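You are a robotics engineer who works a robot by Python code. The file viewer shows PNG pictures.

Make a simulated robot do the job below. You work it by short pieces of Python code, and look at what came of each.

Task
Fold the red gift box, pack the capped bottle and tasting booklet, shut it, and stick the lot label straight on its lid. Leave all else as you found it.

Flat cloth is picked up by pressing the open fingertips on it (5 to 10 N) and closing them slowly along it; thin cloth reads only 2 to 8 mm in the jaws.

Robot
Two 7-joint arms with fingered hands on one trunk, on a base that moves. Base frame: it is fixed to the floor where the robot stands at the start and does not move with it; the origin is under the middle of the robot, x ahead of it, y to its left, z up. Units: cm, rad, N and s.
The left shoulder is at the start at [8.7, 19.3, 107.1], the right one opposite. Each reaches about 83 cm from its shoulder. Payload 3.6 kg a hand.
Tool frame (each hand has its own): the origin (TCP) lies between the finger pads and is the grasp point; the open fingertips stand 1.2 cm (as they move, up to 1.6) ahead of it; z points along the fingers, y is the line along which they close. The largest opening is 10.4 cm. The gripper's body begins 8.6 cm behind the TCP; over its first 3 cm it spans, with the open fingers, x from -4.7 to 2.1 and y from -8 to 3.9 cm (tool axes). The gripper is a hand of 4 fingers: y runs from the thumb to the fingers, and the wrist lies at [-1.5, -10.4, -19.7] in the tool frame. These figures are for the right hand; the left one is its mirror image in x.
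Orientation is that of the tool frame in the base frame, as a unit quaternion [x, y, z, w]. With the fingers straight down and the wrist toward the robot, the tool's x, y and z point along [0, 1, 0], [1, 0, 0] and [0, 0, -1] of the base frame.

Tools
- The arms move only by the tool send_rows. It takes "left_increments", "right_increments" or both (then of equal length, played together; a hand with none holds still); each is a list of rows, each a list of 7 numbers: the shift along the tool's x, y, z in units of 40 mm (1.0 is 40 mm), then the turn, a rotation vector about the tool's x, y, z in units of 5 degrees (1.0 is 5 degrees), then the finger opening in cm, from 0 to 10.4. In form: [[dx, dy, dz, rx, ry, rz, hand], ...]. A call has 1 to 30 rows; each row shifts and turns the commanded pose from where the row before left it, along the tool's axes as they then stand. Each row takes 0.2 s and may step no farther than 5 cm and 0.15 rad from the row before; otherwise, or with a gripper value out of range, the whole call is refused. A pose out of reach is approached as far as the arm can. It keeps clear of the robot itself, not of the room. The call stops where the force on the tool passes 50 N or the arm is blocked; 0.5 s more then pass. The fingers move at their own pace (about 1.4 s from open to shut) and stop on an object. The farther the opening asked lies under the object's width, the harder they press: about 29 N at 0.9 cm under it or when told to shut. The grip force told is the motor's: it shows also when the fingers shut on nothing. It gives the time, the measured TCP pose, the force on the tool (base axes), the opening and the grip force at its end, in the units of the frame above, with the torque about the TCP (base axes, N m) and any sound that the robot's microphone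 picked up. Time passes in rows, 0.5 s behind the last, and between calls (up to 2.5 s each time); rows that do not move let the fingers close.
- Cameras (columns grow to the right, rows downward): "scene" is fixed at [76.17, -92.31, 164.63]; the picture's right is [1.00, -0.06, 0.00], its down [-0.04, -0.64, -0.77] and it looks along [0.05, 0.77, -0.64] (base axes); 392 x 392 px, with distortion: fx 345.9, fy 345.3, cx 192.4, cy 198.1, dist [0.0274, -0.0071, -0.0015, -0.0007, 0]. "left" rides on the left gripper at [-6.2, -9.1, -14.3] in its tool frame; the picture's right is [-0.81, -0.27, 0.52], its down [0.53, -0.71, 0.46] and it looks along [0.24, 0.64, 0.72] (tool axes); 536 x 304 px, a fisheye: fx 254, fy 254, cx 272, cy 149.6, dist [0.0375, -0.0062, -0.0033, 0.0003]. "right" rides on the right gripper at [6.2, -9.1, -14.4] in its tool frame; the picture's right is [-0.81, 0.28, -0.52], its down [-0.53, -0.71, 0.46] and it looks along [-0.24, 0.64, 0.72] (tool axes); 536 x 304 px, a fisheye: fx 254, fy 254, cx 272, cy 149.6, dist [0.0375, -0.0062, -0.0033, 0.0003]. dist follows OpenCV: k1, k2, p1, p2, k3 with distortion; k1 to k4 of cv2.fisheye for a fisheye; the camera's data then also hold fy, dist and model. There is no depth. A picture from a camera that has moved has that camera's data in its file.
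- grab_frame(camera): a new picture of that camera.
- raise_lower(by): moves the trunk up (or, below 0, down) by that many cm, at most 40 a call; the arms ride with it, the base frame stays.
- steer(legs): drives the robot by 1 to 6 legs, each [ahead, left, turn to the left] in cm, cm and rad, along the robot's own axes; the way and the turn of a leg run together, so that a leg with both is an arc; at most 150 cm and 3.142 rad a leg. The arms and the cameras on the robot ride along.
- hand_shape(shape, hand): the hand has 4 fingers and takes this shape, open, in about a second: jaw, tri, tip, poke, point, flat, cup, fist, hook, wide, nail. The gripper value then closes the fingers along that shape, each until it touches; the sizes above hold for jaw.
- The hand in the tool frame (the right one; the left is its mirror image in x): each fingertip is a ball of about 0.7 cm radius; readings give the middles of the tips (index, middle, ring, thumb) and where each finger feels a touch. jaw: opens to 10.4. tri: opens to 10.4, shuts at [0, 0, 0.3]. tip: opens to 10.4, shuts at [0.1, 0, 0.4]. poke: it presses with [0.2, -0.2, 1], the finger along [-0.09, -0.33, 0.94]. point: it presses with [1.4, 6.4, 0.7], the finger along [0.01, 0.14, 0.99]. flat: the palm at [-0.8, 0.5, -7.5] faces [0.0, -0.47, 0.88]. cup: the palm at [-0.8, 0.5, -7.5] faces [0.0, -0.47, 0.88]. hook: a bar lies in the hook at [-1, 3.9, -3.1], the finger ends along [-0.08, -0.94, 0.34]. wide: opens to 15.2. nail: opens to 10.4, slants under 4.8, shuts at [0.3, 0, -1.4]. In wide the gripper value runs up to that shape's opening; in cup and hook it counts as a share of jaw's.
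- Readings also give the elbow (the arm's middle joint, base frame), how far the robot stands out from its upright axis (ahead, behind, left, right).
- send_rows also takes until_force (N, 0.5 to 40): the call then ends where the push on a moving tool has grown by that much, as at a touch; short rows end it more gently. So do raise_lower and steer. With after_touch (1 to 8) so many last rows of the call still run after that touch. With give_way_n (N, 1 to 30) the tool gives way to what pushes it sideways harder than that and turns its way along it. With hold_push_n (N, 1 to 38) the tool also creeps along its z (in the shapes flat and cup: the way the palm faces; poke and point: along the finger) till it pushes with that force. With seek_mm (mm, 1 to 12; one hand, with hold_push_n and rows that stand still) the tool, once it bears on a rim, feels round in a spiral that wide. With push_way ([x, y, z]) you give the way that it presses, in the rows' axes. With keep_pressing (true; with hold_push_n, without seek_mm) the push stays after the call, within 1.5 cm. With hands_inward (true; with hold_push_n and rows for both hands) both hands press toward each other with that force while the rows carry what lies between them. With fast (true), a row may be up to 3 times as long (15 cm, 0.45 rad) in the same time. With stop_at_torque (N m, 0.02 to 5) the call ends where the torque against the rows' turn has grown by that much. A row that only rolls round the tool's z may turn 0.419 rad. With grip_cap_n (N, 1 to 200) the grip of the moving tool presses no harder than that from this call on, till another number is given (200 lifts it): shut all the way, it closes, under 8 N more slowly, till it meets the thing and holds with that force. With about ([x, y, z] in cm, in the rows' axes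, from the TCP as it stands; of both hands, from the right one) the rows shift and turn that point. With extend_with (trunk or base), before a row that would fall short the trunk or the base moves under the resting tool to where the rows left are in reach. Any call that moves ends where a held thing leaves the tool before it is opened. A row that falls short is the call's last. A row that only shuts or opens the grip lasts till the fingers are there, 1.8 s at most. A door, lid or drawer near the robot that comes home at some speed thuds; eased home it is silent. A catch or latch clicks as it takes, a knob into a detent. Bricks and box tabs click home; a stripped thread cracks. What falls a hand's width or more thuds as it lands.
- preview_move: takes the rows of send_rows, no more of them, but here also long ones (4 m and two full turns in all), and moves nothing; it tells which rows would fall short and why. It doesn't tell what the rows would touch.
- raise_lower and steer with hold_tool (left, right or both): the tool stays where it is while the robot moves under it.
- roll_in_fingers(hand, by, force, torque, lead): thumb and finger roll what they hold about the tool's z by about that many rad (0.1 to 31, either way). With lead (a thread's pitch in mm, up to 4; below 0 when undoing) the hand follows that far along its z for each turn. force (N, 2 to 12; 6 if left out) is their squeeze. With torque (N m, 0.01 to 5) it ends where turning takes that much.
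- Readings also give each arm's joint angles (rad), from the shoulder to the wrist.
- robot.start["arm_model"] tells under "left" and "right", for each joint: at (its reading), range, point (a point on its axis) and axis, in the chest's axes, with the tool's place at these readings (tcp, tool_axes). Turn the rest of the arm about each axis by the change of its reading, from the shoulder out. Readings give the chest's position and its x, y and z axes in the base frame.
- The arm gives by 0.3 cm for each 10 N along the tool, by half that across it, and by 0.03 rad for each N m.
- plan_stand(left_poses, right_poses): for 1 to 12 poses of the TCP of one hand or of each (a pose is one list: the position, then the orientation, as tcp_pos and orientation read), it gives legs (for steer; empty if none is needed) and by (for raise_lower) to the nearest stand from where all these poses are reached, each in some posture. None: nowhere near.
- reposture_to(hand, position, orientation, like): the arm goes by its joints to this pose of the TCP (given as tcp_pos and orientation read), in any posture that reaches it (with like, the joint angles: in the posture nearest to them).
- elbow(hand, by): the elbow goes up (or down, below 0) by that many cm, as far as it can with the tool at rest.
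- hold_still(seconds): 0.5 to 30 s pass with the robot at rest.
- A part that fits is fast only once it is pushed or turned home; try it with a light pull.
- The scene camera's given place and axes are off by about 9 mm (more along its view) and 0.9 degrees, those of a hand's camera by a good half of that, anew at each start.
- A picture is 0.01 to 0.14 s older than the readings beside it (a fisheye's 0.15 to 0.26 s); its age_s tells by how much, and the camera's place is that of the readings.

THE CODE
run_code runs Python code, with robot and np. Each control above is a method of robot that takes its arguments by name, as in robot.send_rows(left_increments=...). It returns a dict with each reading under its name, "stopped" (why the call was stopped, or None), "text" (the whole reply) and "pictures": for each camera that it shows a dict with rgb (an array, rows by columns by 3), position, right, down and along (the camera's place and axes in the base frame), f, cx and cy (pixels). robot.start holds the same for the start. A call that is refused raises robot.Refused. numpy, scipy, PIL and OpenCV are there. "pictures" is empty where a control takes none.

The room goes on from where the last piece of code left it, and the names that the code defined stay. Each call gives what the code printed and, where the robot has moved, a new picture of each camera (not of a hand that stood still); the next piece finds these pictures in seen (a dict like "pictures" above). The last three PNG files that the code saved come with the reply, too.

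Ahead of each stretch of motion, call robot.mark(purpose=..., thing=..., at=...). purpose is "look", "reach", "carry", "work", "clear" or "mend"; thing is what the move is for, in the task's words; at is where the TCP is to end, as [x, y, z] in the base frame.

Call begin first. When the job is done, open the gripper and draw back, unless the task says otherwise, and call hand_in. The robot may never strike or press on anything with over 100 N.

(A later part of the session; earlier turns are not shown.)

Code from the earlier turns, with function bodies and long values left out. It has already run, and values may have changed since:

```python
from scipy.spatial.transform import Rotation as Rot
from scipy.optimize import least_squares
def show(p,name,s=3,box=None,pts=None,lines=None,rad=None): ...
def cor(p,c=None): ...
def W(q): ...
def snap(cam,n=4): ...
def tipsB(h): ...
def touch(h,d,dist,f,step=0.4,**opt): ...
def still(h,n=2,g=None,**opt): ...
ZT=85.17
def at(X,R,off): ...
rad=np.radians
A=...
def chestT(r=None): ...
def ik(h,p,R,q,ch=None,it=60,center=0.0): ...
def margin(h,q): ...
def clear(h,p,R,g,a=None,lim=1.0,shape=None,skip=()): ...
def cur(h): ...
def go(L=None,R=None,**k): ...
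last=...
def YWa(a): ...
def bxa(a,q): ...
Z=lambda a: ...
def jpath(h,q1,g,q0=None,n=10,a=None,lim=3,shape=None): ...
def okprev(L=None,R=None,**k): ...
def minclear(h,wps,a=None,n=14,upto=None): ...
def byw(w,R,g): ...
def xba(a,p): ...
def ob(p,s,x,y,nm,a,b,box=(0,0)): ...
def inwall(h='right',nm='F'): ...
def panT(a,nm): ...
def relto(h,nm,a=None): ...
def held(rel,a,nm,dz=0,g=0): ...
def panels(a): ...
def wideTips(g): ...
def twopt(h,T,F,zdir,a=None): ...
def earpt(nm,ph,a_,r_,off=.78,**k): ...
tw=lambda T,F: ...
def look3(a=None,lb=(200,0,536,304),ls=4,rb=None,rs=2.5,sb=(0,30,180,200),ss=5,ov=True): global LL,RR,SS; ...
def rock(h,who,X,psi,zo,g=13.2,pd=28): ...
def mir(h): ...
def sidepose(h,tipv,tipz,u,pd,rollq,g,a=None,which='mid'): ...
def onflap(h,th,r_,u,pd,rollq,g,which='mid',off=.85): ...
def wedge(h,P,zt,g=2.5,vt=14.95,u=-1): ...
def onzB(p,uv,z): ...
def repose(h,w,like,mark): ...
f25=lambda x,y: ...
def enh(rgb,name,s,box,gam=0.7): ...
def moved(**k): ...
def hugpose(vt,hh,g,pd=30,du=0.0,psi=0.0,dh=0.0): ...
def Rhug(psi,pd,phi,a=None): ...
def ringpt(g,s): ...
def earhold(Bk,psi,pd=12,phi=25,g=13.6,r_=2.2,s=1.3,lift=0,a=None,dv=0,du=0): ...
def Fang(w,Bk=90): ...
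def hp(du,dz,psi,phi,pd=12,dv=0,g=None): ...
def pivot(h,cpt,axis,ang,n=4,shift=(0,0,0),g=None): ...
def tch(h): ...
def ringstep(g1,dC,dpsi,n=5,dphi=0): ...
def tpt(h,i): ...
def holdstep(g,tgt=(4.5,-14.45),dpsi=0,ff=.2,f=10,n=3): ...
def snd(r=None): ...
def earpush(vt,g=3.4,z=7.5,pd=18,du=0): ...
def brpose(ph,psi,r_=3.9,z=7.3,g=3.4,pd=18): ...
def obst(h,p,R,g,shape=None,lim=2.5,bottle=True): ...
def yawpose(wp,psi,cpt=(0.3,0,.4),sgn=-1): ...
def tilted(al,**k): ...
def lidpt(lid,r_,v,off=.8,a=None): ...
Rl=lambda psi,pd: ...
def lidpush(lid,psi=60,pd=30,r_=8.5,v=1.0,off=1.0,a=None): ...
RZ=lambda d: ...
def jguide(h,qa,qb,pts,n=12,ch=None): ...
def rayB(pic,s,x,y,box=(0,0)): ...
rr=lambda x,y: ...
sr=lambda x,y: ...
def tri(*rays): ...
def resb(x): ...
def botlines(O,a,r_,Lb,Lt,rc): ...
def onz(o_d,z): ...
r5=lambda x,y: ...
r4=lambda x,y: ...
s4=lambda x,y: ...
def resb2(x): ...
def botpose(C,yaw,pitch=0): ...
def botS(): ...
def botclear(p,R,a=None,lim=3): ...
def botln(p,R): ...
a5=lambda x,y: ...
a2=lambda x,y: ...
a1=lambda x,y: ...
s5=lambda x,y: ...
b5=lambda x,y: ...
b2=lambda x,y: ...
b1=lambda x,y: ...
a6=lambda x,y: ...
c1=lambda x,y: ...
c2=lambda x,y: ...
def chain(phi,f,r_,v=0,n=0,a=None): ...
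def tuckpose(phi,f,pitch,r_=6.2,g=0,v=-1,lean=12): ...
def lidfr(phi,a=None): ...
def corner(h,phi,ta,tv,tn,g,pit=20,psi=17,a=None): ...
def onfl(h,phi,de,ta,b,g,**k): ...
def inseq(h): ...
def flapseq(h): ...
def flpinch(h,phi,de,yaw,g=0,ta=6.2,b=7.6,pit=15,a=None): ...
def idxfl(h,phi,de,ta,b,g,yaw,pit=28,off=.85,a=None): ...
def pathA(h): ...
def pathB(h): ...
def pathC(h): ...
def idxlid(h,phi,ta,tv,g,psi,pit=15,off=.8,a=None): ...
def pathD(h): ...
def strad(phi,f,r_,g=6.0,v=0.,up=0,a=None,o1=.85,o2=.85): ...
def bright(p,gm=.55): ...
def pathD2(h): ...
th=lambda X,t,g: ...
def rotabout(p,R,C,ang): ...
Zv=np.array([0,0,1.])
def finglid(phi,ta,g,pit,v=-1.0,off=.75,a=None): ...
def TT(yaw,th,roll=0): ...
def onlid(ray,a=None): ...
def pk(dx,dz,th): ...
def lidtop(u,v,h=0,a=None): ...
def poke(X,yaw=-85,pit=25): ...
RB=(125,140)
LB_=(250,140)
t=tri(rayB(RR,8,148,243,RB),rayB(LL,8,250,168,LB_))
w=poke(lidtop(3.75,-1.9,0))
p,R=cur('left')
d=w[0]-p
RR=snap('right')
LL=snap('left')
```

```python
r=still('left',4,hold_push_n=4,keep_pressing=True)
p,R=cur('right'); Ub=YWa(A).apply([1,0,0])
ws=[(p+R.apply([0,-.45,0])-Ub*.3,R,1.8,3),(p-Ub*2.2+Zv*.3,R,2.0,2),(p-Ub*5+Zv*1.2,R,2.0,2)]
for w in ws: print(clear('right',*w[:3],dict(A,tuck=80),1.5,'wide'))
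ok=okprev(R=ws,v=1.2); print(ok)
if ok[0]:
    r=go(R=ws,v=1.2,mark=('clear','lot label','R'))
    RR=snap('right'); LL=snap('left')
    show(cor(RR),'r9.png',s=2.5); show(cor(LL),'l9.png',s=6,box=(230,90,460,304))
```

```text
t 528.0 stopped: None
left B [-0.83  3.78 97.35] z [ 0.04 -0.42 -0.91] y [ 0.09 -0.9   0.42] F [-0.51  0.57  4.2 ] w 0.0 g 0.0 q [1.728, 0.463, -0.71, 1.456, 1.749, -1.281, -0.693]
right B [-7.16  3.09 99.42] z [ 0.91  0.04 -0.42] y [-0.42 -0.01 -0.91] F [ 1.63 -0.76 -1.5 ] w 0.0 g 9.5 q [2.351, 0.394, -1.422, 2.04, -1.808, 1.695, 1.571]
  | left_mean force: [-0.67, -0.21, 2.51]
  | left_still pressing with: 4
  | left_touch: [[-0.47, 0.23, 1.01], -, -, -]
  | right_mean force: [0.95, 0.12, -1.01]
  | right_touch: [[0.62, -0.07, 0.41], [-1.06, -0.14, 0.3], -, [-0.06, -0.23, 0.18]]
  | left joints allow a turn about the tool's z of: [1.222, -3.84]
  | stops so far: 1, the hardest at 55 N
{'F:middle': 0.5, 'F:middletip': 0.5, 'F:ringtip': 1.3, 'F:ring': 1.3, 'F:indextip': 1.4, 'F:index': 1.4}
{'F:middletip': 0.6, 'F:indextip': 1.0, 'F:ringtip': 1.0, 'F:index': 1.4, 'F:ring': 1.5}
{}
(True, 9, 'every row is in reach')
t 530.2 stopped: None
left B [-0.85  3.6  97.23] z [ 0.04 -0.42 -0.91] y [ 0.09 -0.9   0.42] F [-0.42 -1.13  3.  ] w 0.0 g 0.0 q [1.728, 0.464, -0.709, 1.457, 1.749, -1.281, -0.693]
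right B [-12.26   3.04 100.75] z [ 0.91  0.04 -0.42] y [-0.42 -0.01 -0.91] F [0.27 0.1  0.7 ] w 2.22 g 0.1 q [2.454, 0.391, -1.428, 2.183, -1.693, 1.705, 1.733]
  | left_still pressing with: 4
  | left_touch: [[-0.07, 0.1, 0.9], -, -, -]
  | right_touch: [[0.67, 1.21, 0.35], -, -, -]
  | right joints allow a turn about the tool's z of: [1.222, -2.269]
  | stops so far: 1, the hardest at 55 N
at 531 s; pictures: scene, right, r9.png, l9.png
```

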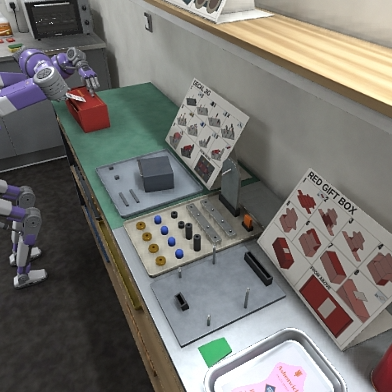

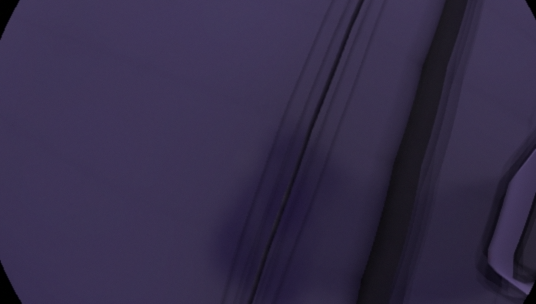

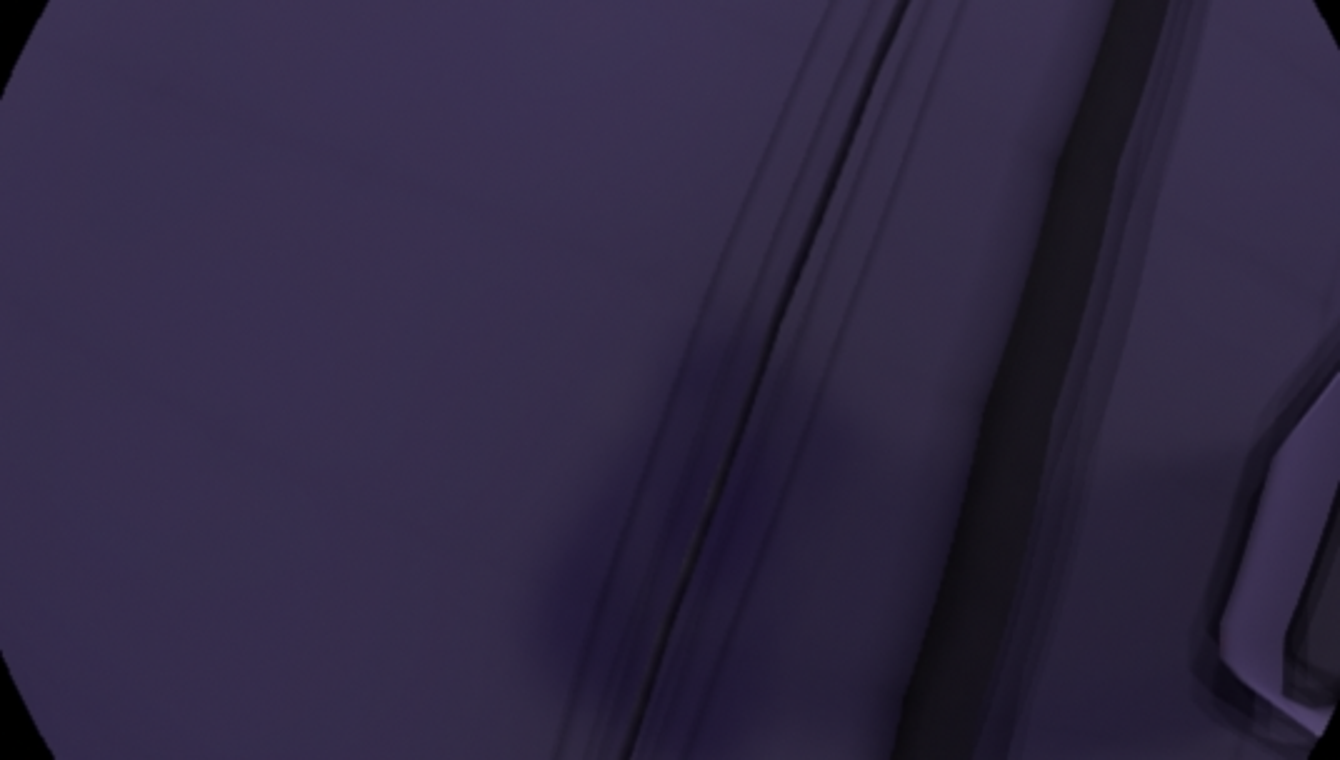

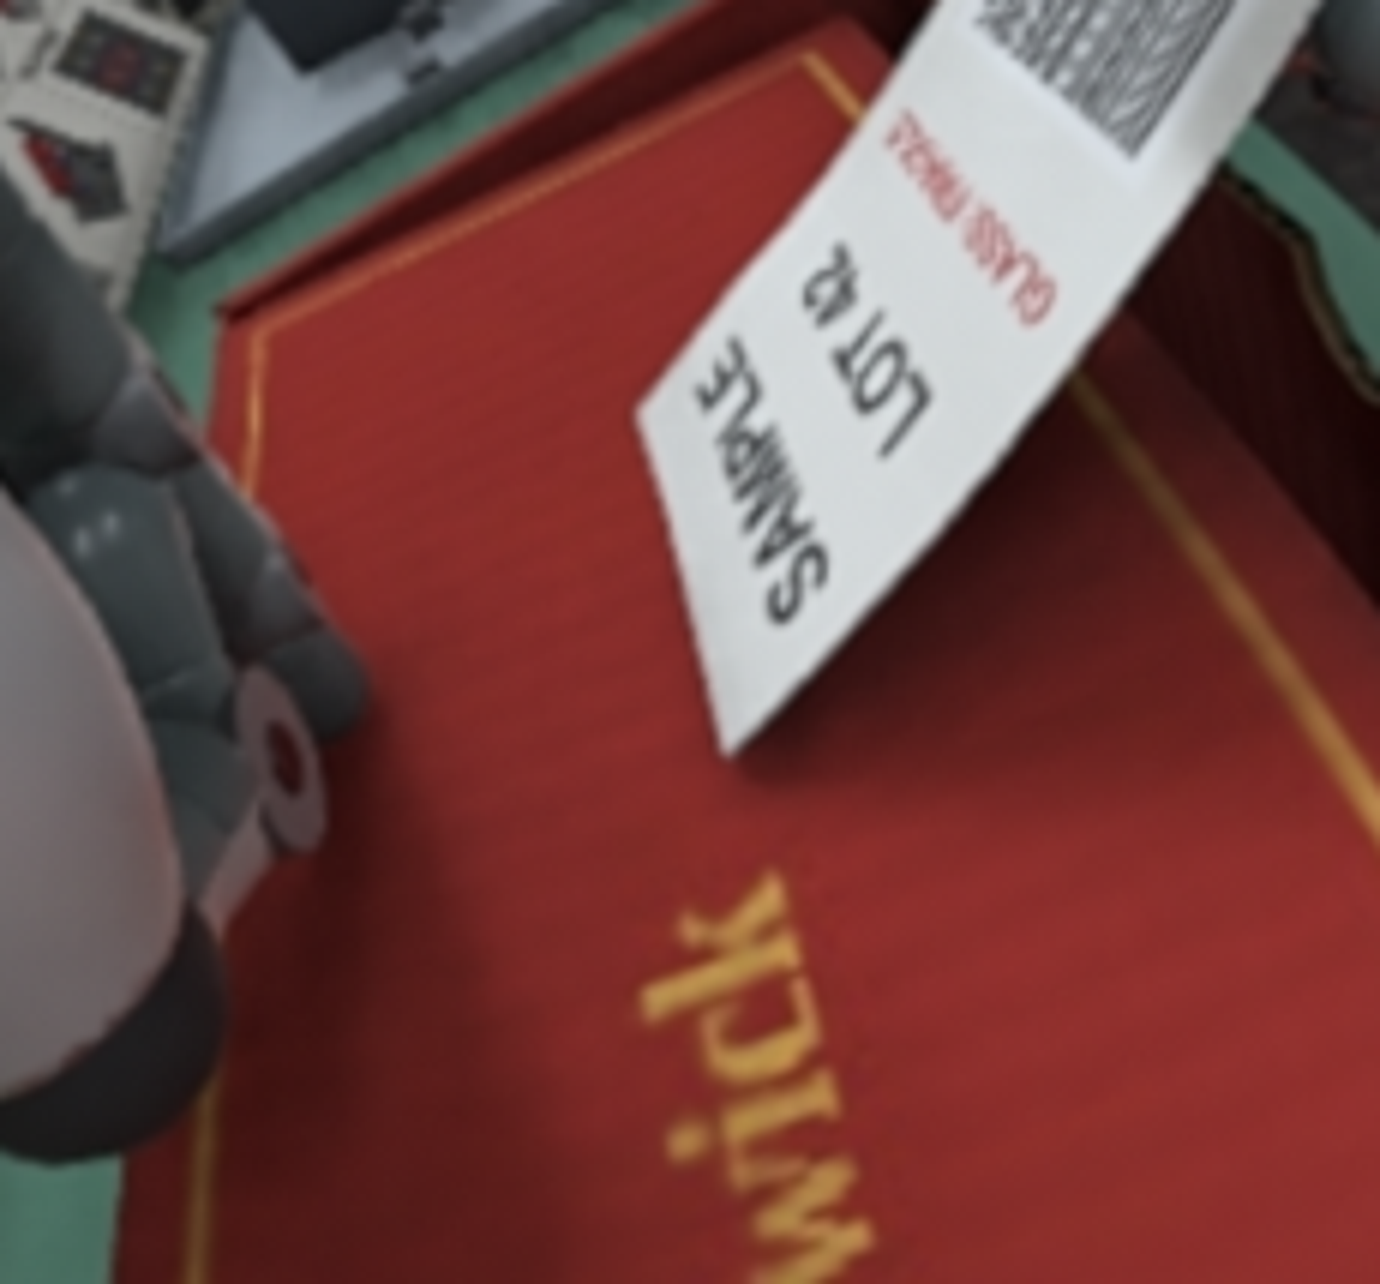

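```python
LL=snap('left',8); SS=snap('scene',8)
show(cor(LL),'l9.png',s=5,box=(276,0,536,250)); show(cor(SS),'s9.png',s=20,box=(52,72,112,118)); tch('right'); tch('left'); print(last['right_torque'])
```

```text
right touch [-7.79 -2.85 14.33]
[[-8.03, -2.79, 13.75], [-7.96, -1.05, 13.79], [-8.43, 0.48, 13.94], [-6.58, -2.17, 17.08]]
left touch [ 3.78 -2.32 11.29]
[[3.65, -2.07, 11.81], [4.49, 0.64, 16.17], [6.02, 1.37, 16.87], [3.04, 0.11, 15.67]]
[0.01, -0.04, 0.03]
at 531 s; pictures: l9.png, s9.png
```

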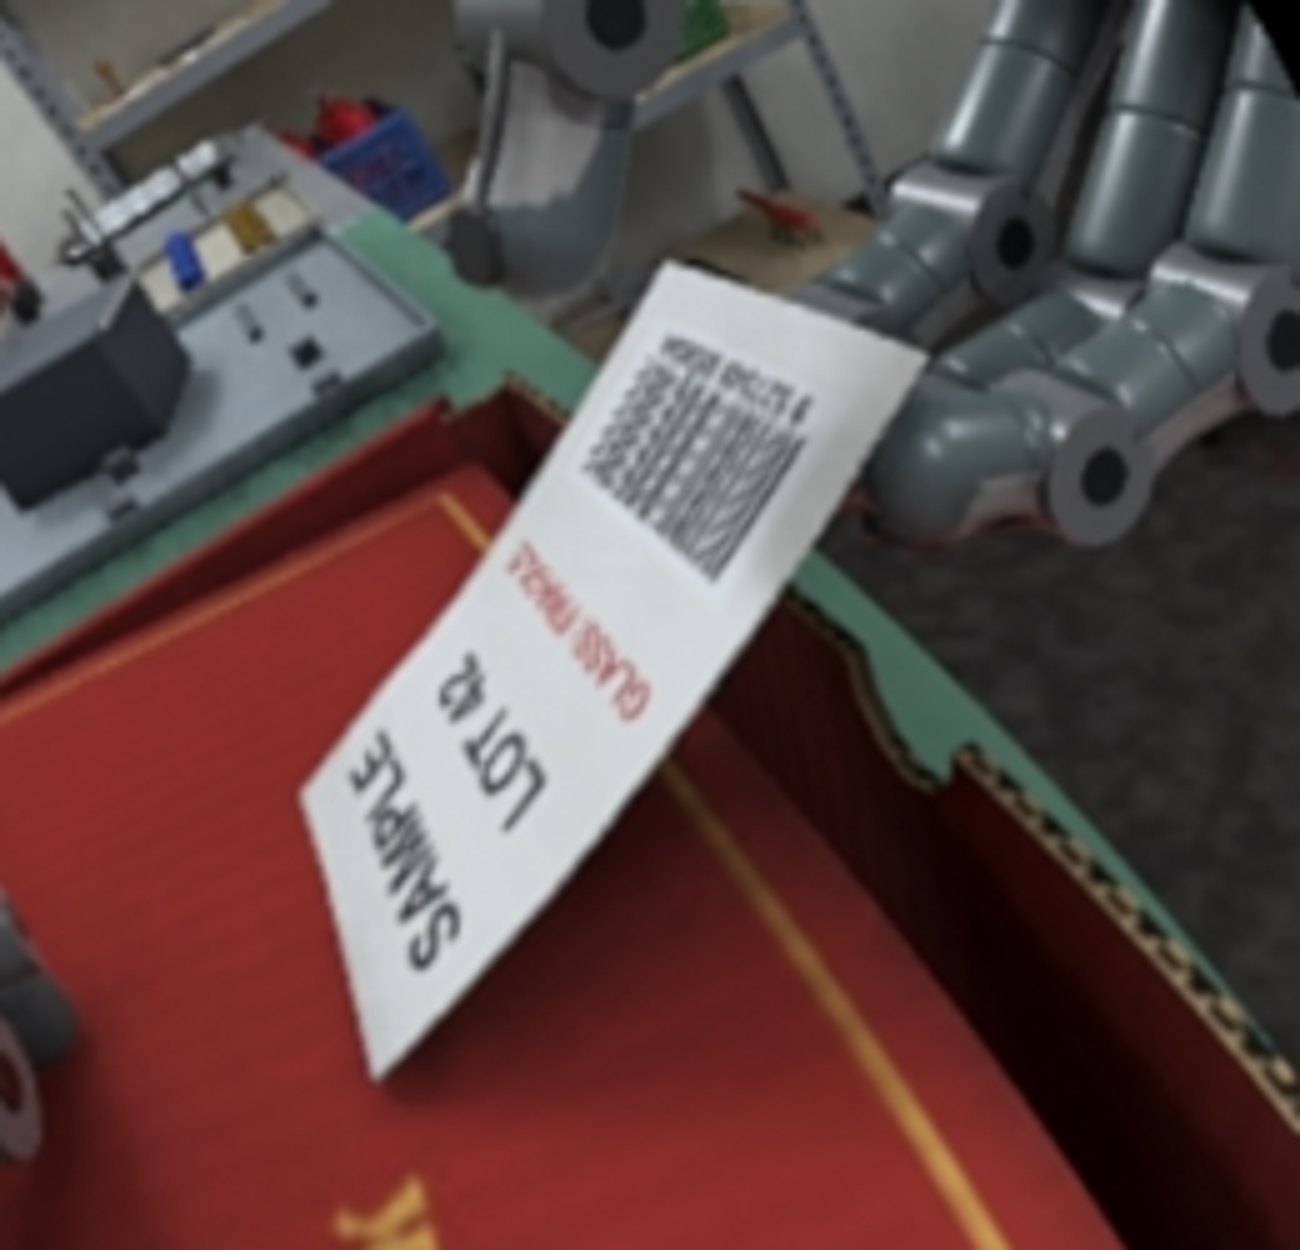

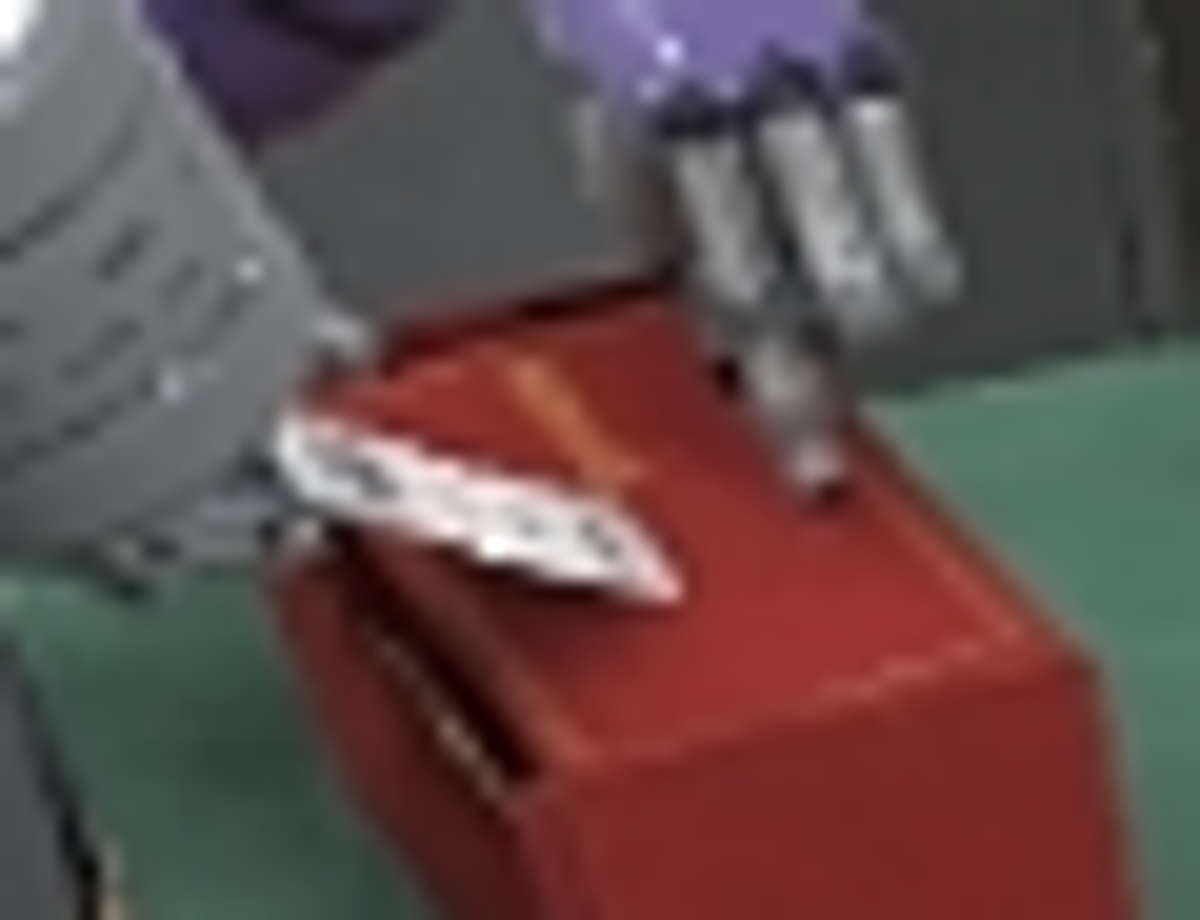

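```python
def labfit(obs,x0):
    "rigid label: far-edge centre (box frame), yaw, pitch (far end down), roll"
    def corners(x):
        Q=Rot.from_euler('ZYX',x[3:6],degrees=True); return {k:x[:3]+Q.apply(v) for k,v in dict(FL=[0,3.05,0],FR=[0,-3.05,0],NL=[-9.05,3.05,0],NR=[-9.05,-3.05,0]).items()}
    def res(x):
        C=corners(x); r=[]
        for k,(o,d) in obs: X=bxa(A,C[k]); r+=list(np.cross(X-o,d)/np.linalg.norm(X-o)*260)
        return r
    s=least_squares(res,x0,loss='soft_l1'); print(s.x.round(2),np.abs(s.fun).max().round(1),{k:v.round(2).tolist() for k,v in corners(s.x).items()}); return s.x
O=[(k,rayB(LL,5,*xy,(276,0))) for k,xy in dict(FL=(378,1082),FR=(300,795),NR=(667,262),NL=(927,355)).items()]
labfit(O,[0,-2,11.3,0,25,0])
O+=[(k,rayB(SS,20,*xy,(52,72))) for k,xy in dict(FR=(684,594),FL=(620,498),NL=(283,410)).items()]
xl=labfit(O,[0,-2,11.3,0,25,0])
p,R=cur('right'); ch=chestT(); q=np.array(last['right_joint angles'])
IDX=R.inv().apply(tipsB('right')[0]-p); print('index in tool',IDX.round(2))
for th,X in((25,(-3.4,-2.8,14.2)),(40,(-3.8,-2.8,12.8)),(55,(-4.2,-2.8,11.8)),(65,(-4.4,-2.8,11.6)),(65,(-6,-2.8,12.4))):
    Rr=TT(A['yaw']+1,th); pp=at(bxa(A,X),Rr,IDX); q,e=ik('right',pp,Rr,q,ch,center=.15); print(th,pp.round(1),q.round(2),'e %.2f mar %.2f'%(e,margin('right',q)),clear('right',pp,Rr,2.2,dict(A,tuck=80),1.5,'wide'),'thumb',xba(A,pp+Rr.apply(wideTips(2.2)[3])).round(1))
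```

```text
[-0.45 -2.04 10.85  0.55 27.12  3.48] 0.7 {'FL': [-0.4, 1.01, 11.01], 'FR': [-0.51, -5.08, 10.68], 'NL': [-8.45, 0.93, 15.14], 'NR': [-8.56, -5.16, 14.81]}
[-0.45 -2.04 10.84  0.53 27.14  3.46] 1.0 {'FL': [-0.4, 1.0, 11.01], 'FR': [-0.51, -5.09, 10.68], 'NL': [-8.45, 0.93, 15.13], 'NR': [-8.56, -5.16, 14.81]}
index in tool [0.61 1.84 0.38]
25 [ -7.6   3.1 101.2] [ 2.51  0.4  -1.52  2.03 -1.7   1.61  1.58] e 0.00 mar 0.40 {} thumb [-1.9 -2.2 17.5]
40 [-7.6  3.1 99.6] [ 2.5   0.37 -1.53  1.82 -1.45  1.61  1.42] e 0.00 mar 0.39 {'F:middletip': 1.5, 'lid:middletip': 1.5} thumb [-1.5 -2.1 15.6]
55 [-7.6  3.2 98.3] [ 2.5   0.31 -1.58  1.59 -1.22  1.67  1.25] e 0.00 mar 0.34 {'F:middletip': 1.2, 'lid:middletip': 0.5, 'lid:indextip': 0.5, 'lid:ringtip': 0.8, 'tuck:middletip': 1.1, 'tuck:ringtip': 1.2, 'tuck:indextip': 1.2} thumb [-1.2 -2.1 13.9]
65 [-7.6  3.2 97.9] [ 2.51  0.25 -1.64  1.4  -1.06  1.73  1.13] e 0.00 mar 0.28 {'F:middletip': 1.4, 'lid:middletip': 0.3, 'lid:indextip': 0.3, 'lid:ringtip': 0.7, 'tuck:middletip': 0.9, 'tuck:indextip': 0.9, 'tuck:ringtip': 1.0} thumb [-1.1 -2.1 13.2]
65 [-9.2  3.1 98.7] [ 2.52  0.27 -1.62  1.47 -1.04  1.73  1.18] e 0.00 mar 0.27 {'F:middletip': 1.1, 'F:ringtip': 1.2, 'F:indextip': 1.2, 'lid:middletip': 1.3, 'lid:indextip': 1.3, 'tuck:middletip': 1.3, 'tuck:indextip': 1.3} thumb [-2.7 -2.1 14. ]
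at 531 s; pictures: none, as the robot has not moved
```

```python
Rc=(YWa(A).inv()*R).as_matrix(); yw=A['yaw']+np.degrees(np.arctan2(Rc[1,2],Rc[0,2]))-.4; print(yw)
def idxat(u,z,th,v=-2.85,g=2.0): Rr=TT(yw,th); return (at(bxa(A,[u,v,z]),Rr,IDX),Rr,g)
wsR=[idxat(-7.4,14.8,25)+(2,),idxat(-3.6,15.1,25),idxat(-3.05,14.3,26)+(2,),idxat(-3.13,13.2,31)+(2,)]
wsL=[poke(lidtop(4.6,-2.1,2.5))+(2,),poke(lidtop(4.6,-2.1,3.0))+(3,),poke(lidtop(3.7,-2.1,1.2))+(3,)]
print(clear('right',*wsR[-1][:3],dict(A,tuck=80),1.5,'wide'))
ok=okprev(L=wsL,R=wsR,v=1.5); print(ok)
if ok[0]:
    r=go(L=wsL,R=wsR,v=1.5,mark=('mend','lot label','R'))
    tch('left'); tch('right')
    RR=snap('right'); LL=snap('left')
    show(cor(RR),'r9.png',s=6,box=(125,100,345,265)); show(cor(LL),'l9.png',s=6,box=(230,90,460,304))
```

```text
1.869417923069467
{'F:middle': 1.4, 'F:middletip': 1.4}
(True, 10, 'every row is in reach')
t 533.0 stopped: None
left B [-0.89  3.7  98.35] z [ 0.04 -0.42 -0.91] y [ 0.09 -0.9   0.42] F [-0.5   0.12 -0.7 ] w 0.0 g 0.1 q [1.749, 0.456, -0.698, 1.456, 1.745, -1.3, -0.67]
right B [ -7.15   3.19 100.21] z [ 0.85  0.03 -0.52] y [-0.52 -0.02 -0.85] F [ 0.23 -0.22 -0.9 ] w 2.12 g 0.0 q [2.407, 0.38, -1.429, 1.939, -1.66, 1.684, 1.503]
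  | right_touch: [[0.53, 1.08, 0.41], -, -, -]
  | left joints allow a turn about the tool's z of: [1.222, -1.745]
  | right joints allow a turn about the tool's z of: [2.094, -3.316]
  | stops so far: 1, the hardest at 55 N
[[3.55, -1.81, 12.82], [4.47, 0.72, 17.3], [6.0, 1.45, 18.0], [3.02, 0.2, 16.79]]
right touch [-2.69 -2.68 13.9 ]
[[-3.07, -2.66, 13.33], [-3.05, -1.02, 13.29], [-3.5, 0.51, 13.48], [-1.3, -2.11, 16.41]]
at 533 s; pictures: scene, right, left, r9.png, l9.png
```

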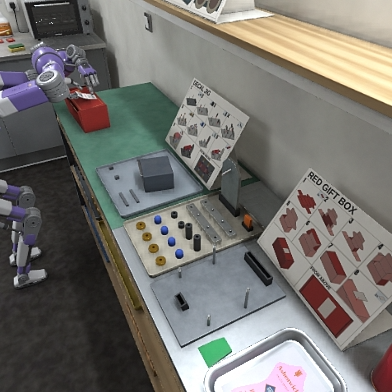

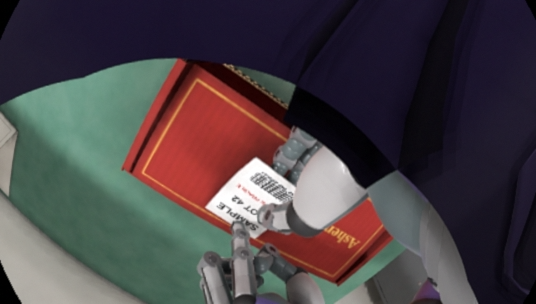

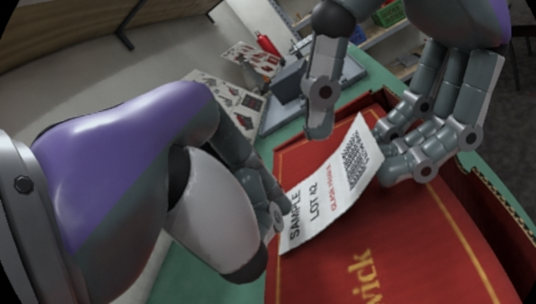

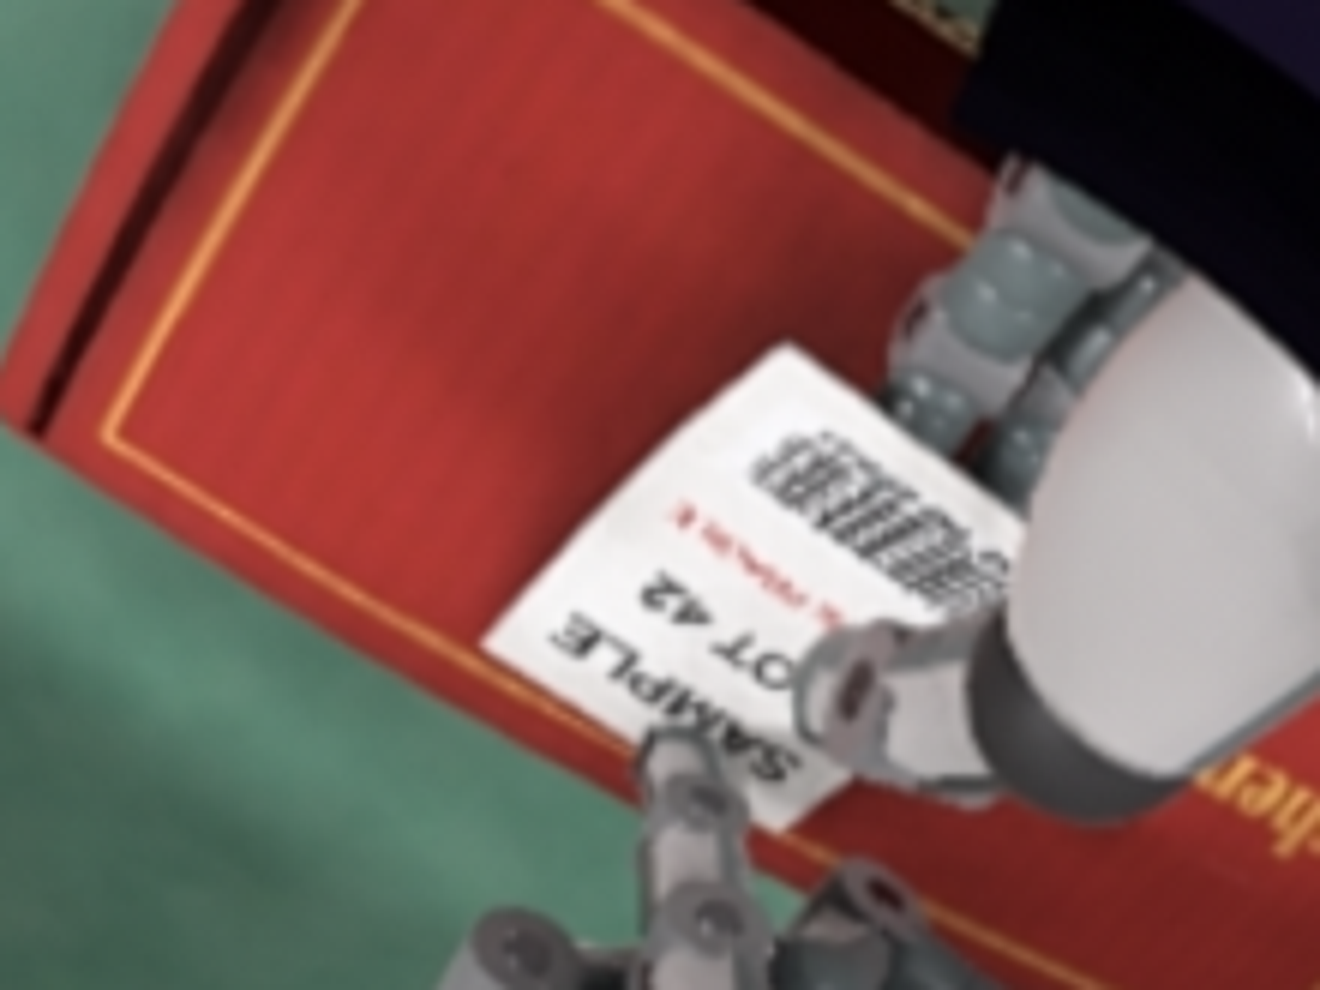

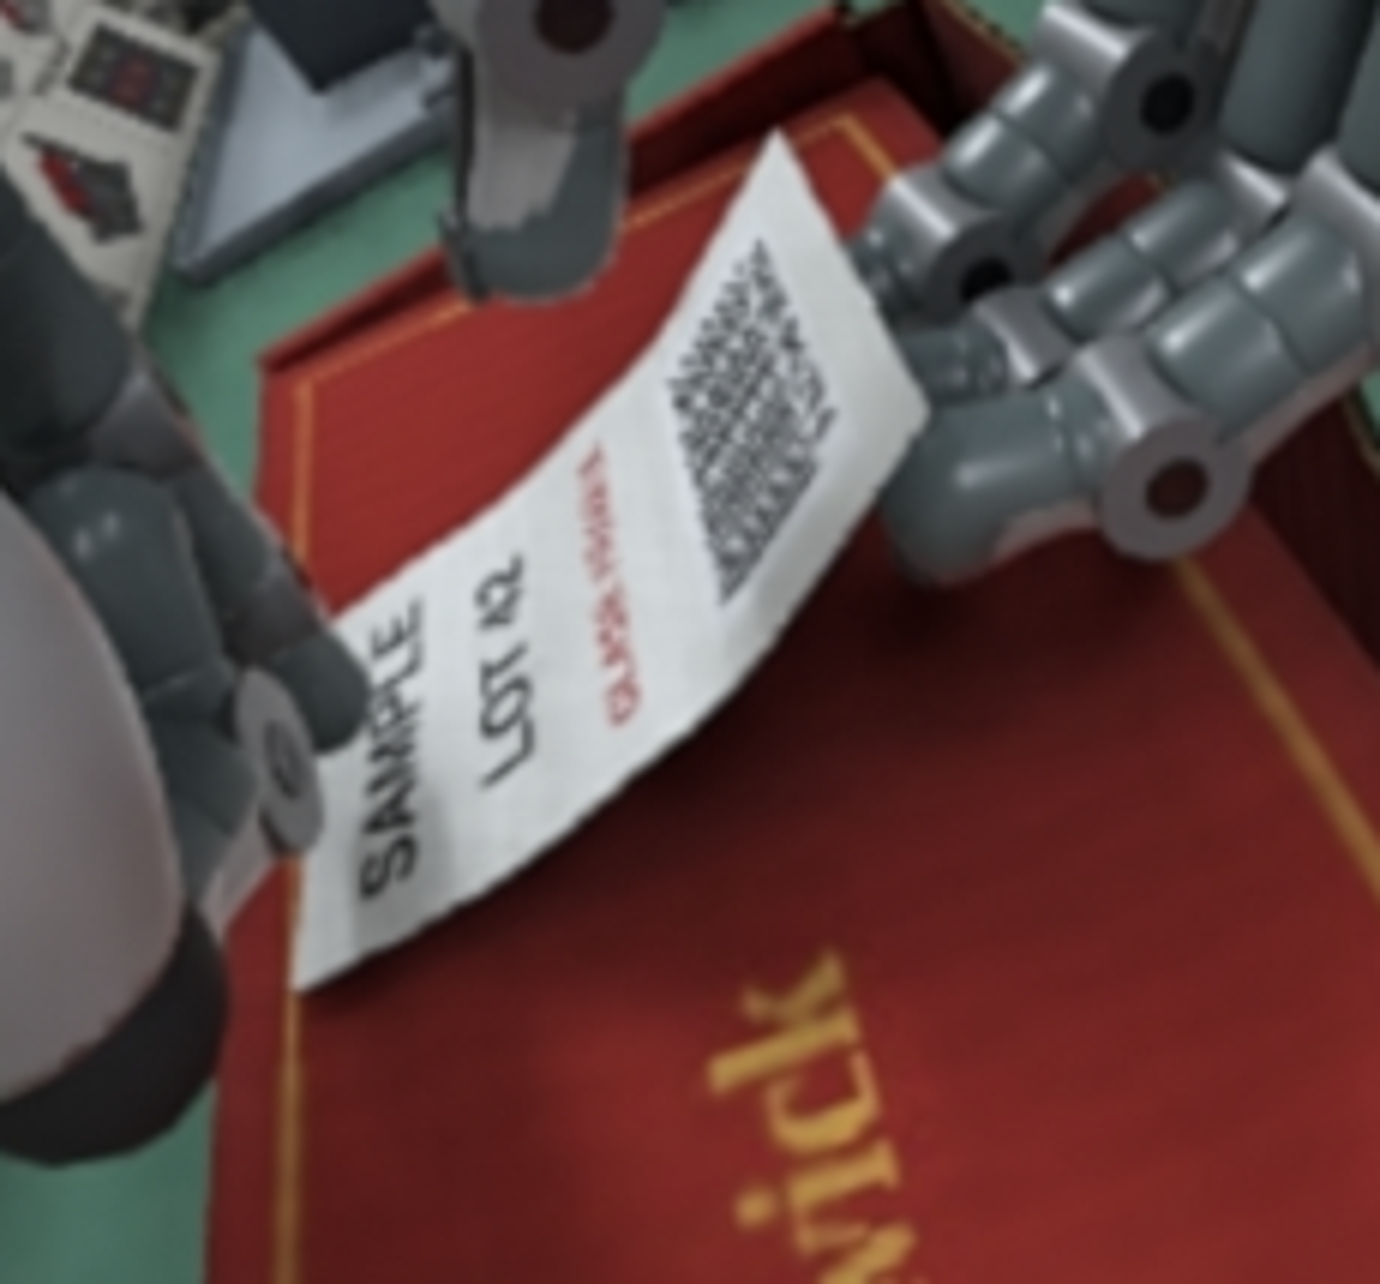

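```python
RR=snap('right',8); RB=(125,100)
def edgefit(pic,pts,s,box,chan='white',w=3.5):
    "subpixel edge along a segment (picture coordinates at scale s); returns points on the lid"
    im=pic['rgb'].astype(float); g=im[...,2]+im[...,1] if chan=='white' else im[...,1]
    a,b=[(np.array(q,float)+.5)/s-.5+box for q in pts]; d=(b-a)/np.linalg.norm(b-a); n=np.array([-d[1],d[0]]); out=[]
    from scipy.ndimage import map_coordinates
    ts=np.linspace(-w,w,57)
    for t in np.linspace(0,1,14):
        c=a+(b-a)*t; P_=c+ts[:,None]*n; v=map_coordinates(g,[P_[:,1],P_[:,0]],order=3)
        if chan=='white': k=np.abs(np.gradient(v))**3
        else: k=np.maximum(v-np.median(v),0)**2
        e=c+n*(k@ts/k.sum()); out.append(xba(A,onlid(rayB(pic,1,e[0],e[1]))))
    return np.array(out)
def ang(X,ax): c=np.polyfit(X[:,ax],X[:,1-ax],1); return round(float(np.degrees(np.arctan(c[0]))*(1 if ax==0 else -1)),2),X.mean(0).round(2).tolist()
print('gold back',ang(edgefit(RR,((130,448),(440,640)),6,RB,'gold'),1),'gold back left',ang(edgefit(RR,((930,912),(1080,980)),6,RB,'gold'),1))
print('far edge',ang(edgefit(RR,((495,652),(625,741)),6,RB,w=1.8),1))
for nm,(x,y) in dict(FR=(481,642),FL=(775,833),g=(440,640),g2=(800,845)).items(): print(nm,xba(A,onlid(rayB(RR,6,x,y,RB))).round(2))
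for k,(a_,b_) in dict(NR=((785,340),(778,125)),FL=((775,833),(297,993))).items():
    t=tri(rayB(RR,6,*a_,RB),rayB(LL,6,*b_,(230,90))); print(k,xba(A,t[0]).round(2),t[1])
```

```text
gold back (0.04, [5.14, -8.58, 11.41]) gold back left (0.26, [5.12, 6.2, 11.41])
far edge (-2.89, [4.83, -3.46, 11.38])
FR [ 4.69 -5.07 11.37]
FL [ 5.17  1.07 11.41]
g [ 5.06 -5.64 11.4 ]
g2 [ 5.15  1.58 11.41]
NR [-3.73 -4.84 14.5 ] [0.02, 0.02]
FL [ 4.84  0.91 11.68] [0.1, 0.1]
at 533 s; pictures: none, as the robot has not moved
```

```python
p,R=cur('right'); C=bxa(A,[4.65,-4.0,11.4]); Q=RZ(1.7); p1=C+Q.apply(p-C); R1=Q*R
C2=tipsB('right')[0]; Q2=Rot.from_rotvec(-Ub*rad(2.2)); p1=C2+Q2.apply(p1-C2); R1=Q2*R1; yw+=1.7
go(R=[(p1,R1,2.0,3)],v=.6,mark=('mend','lot label','R'))
RR=snap('right',8); LL=snap('left',8)
show(cor(RR),'r9.png',s=6,box=(125,100,345,265)); show(cor(LL),'l9.png',s=6,box=(230,90,460,304))
```

```text
t 534.4 stopped: None
left B [-0.89  3.7  98.36] z [ 0.04 -0.42 -0.91] y [ 0.09 -0.9   0.42] F [-0.63  0.07  0.4 ] w 0.0 g 0.1 q [1.749, 0.456, -0.698, 1.456, 1.745, -1.3, -0.67]
right B [ -7.14   3.11 100.18] z [ 0.85  0.03 -0.52] y [-0.52 -0.06 -0.85] F [-0.07  0.8  -0.6 ] w 2.12 g 0.1 q [2.414, 0.372, -1.438, 1.937, -1.656, 1.703, 1.475]
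  | right_touch: [[0.61, 1.04, 0.36], -, -, -]
  | right joints allow a turn about the tool's z of: [2.094, -3.142]
  | stops so far: 1, the hardest at 55 N
at 535 s; pictures: scene, right, r9.png, l9.png
```

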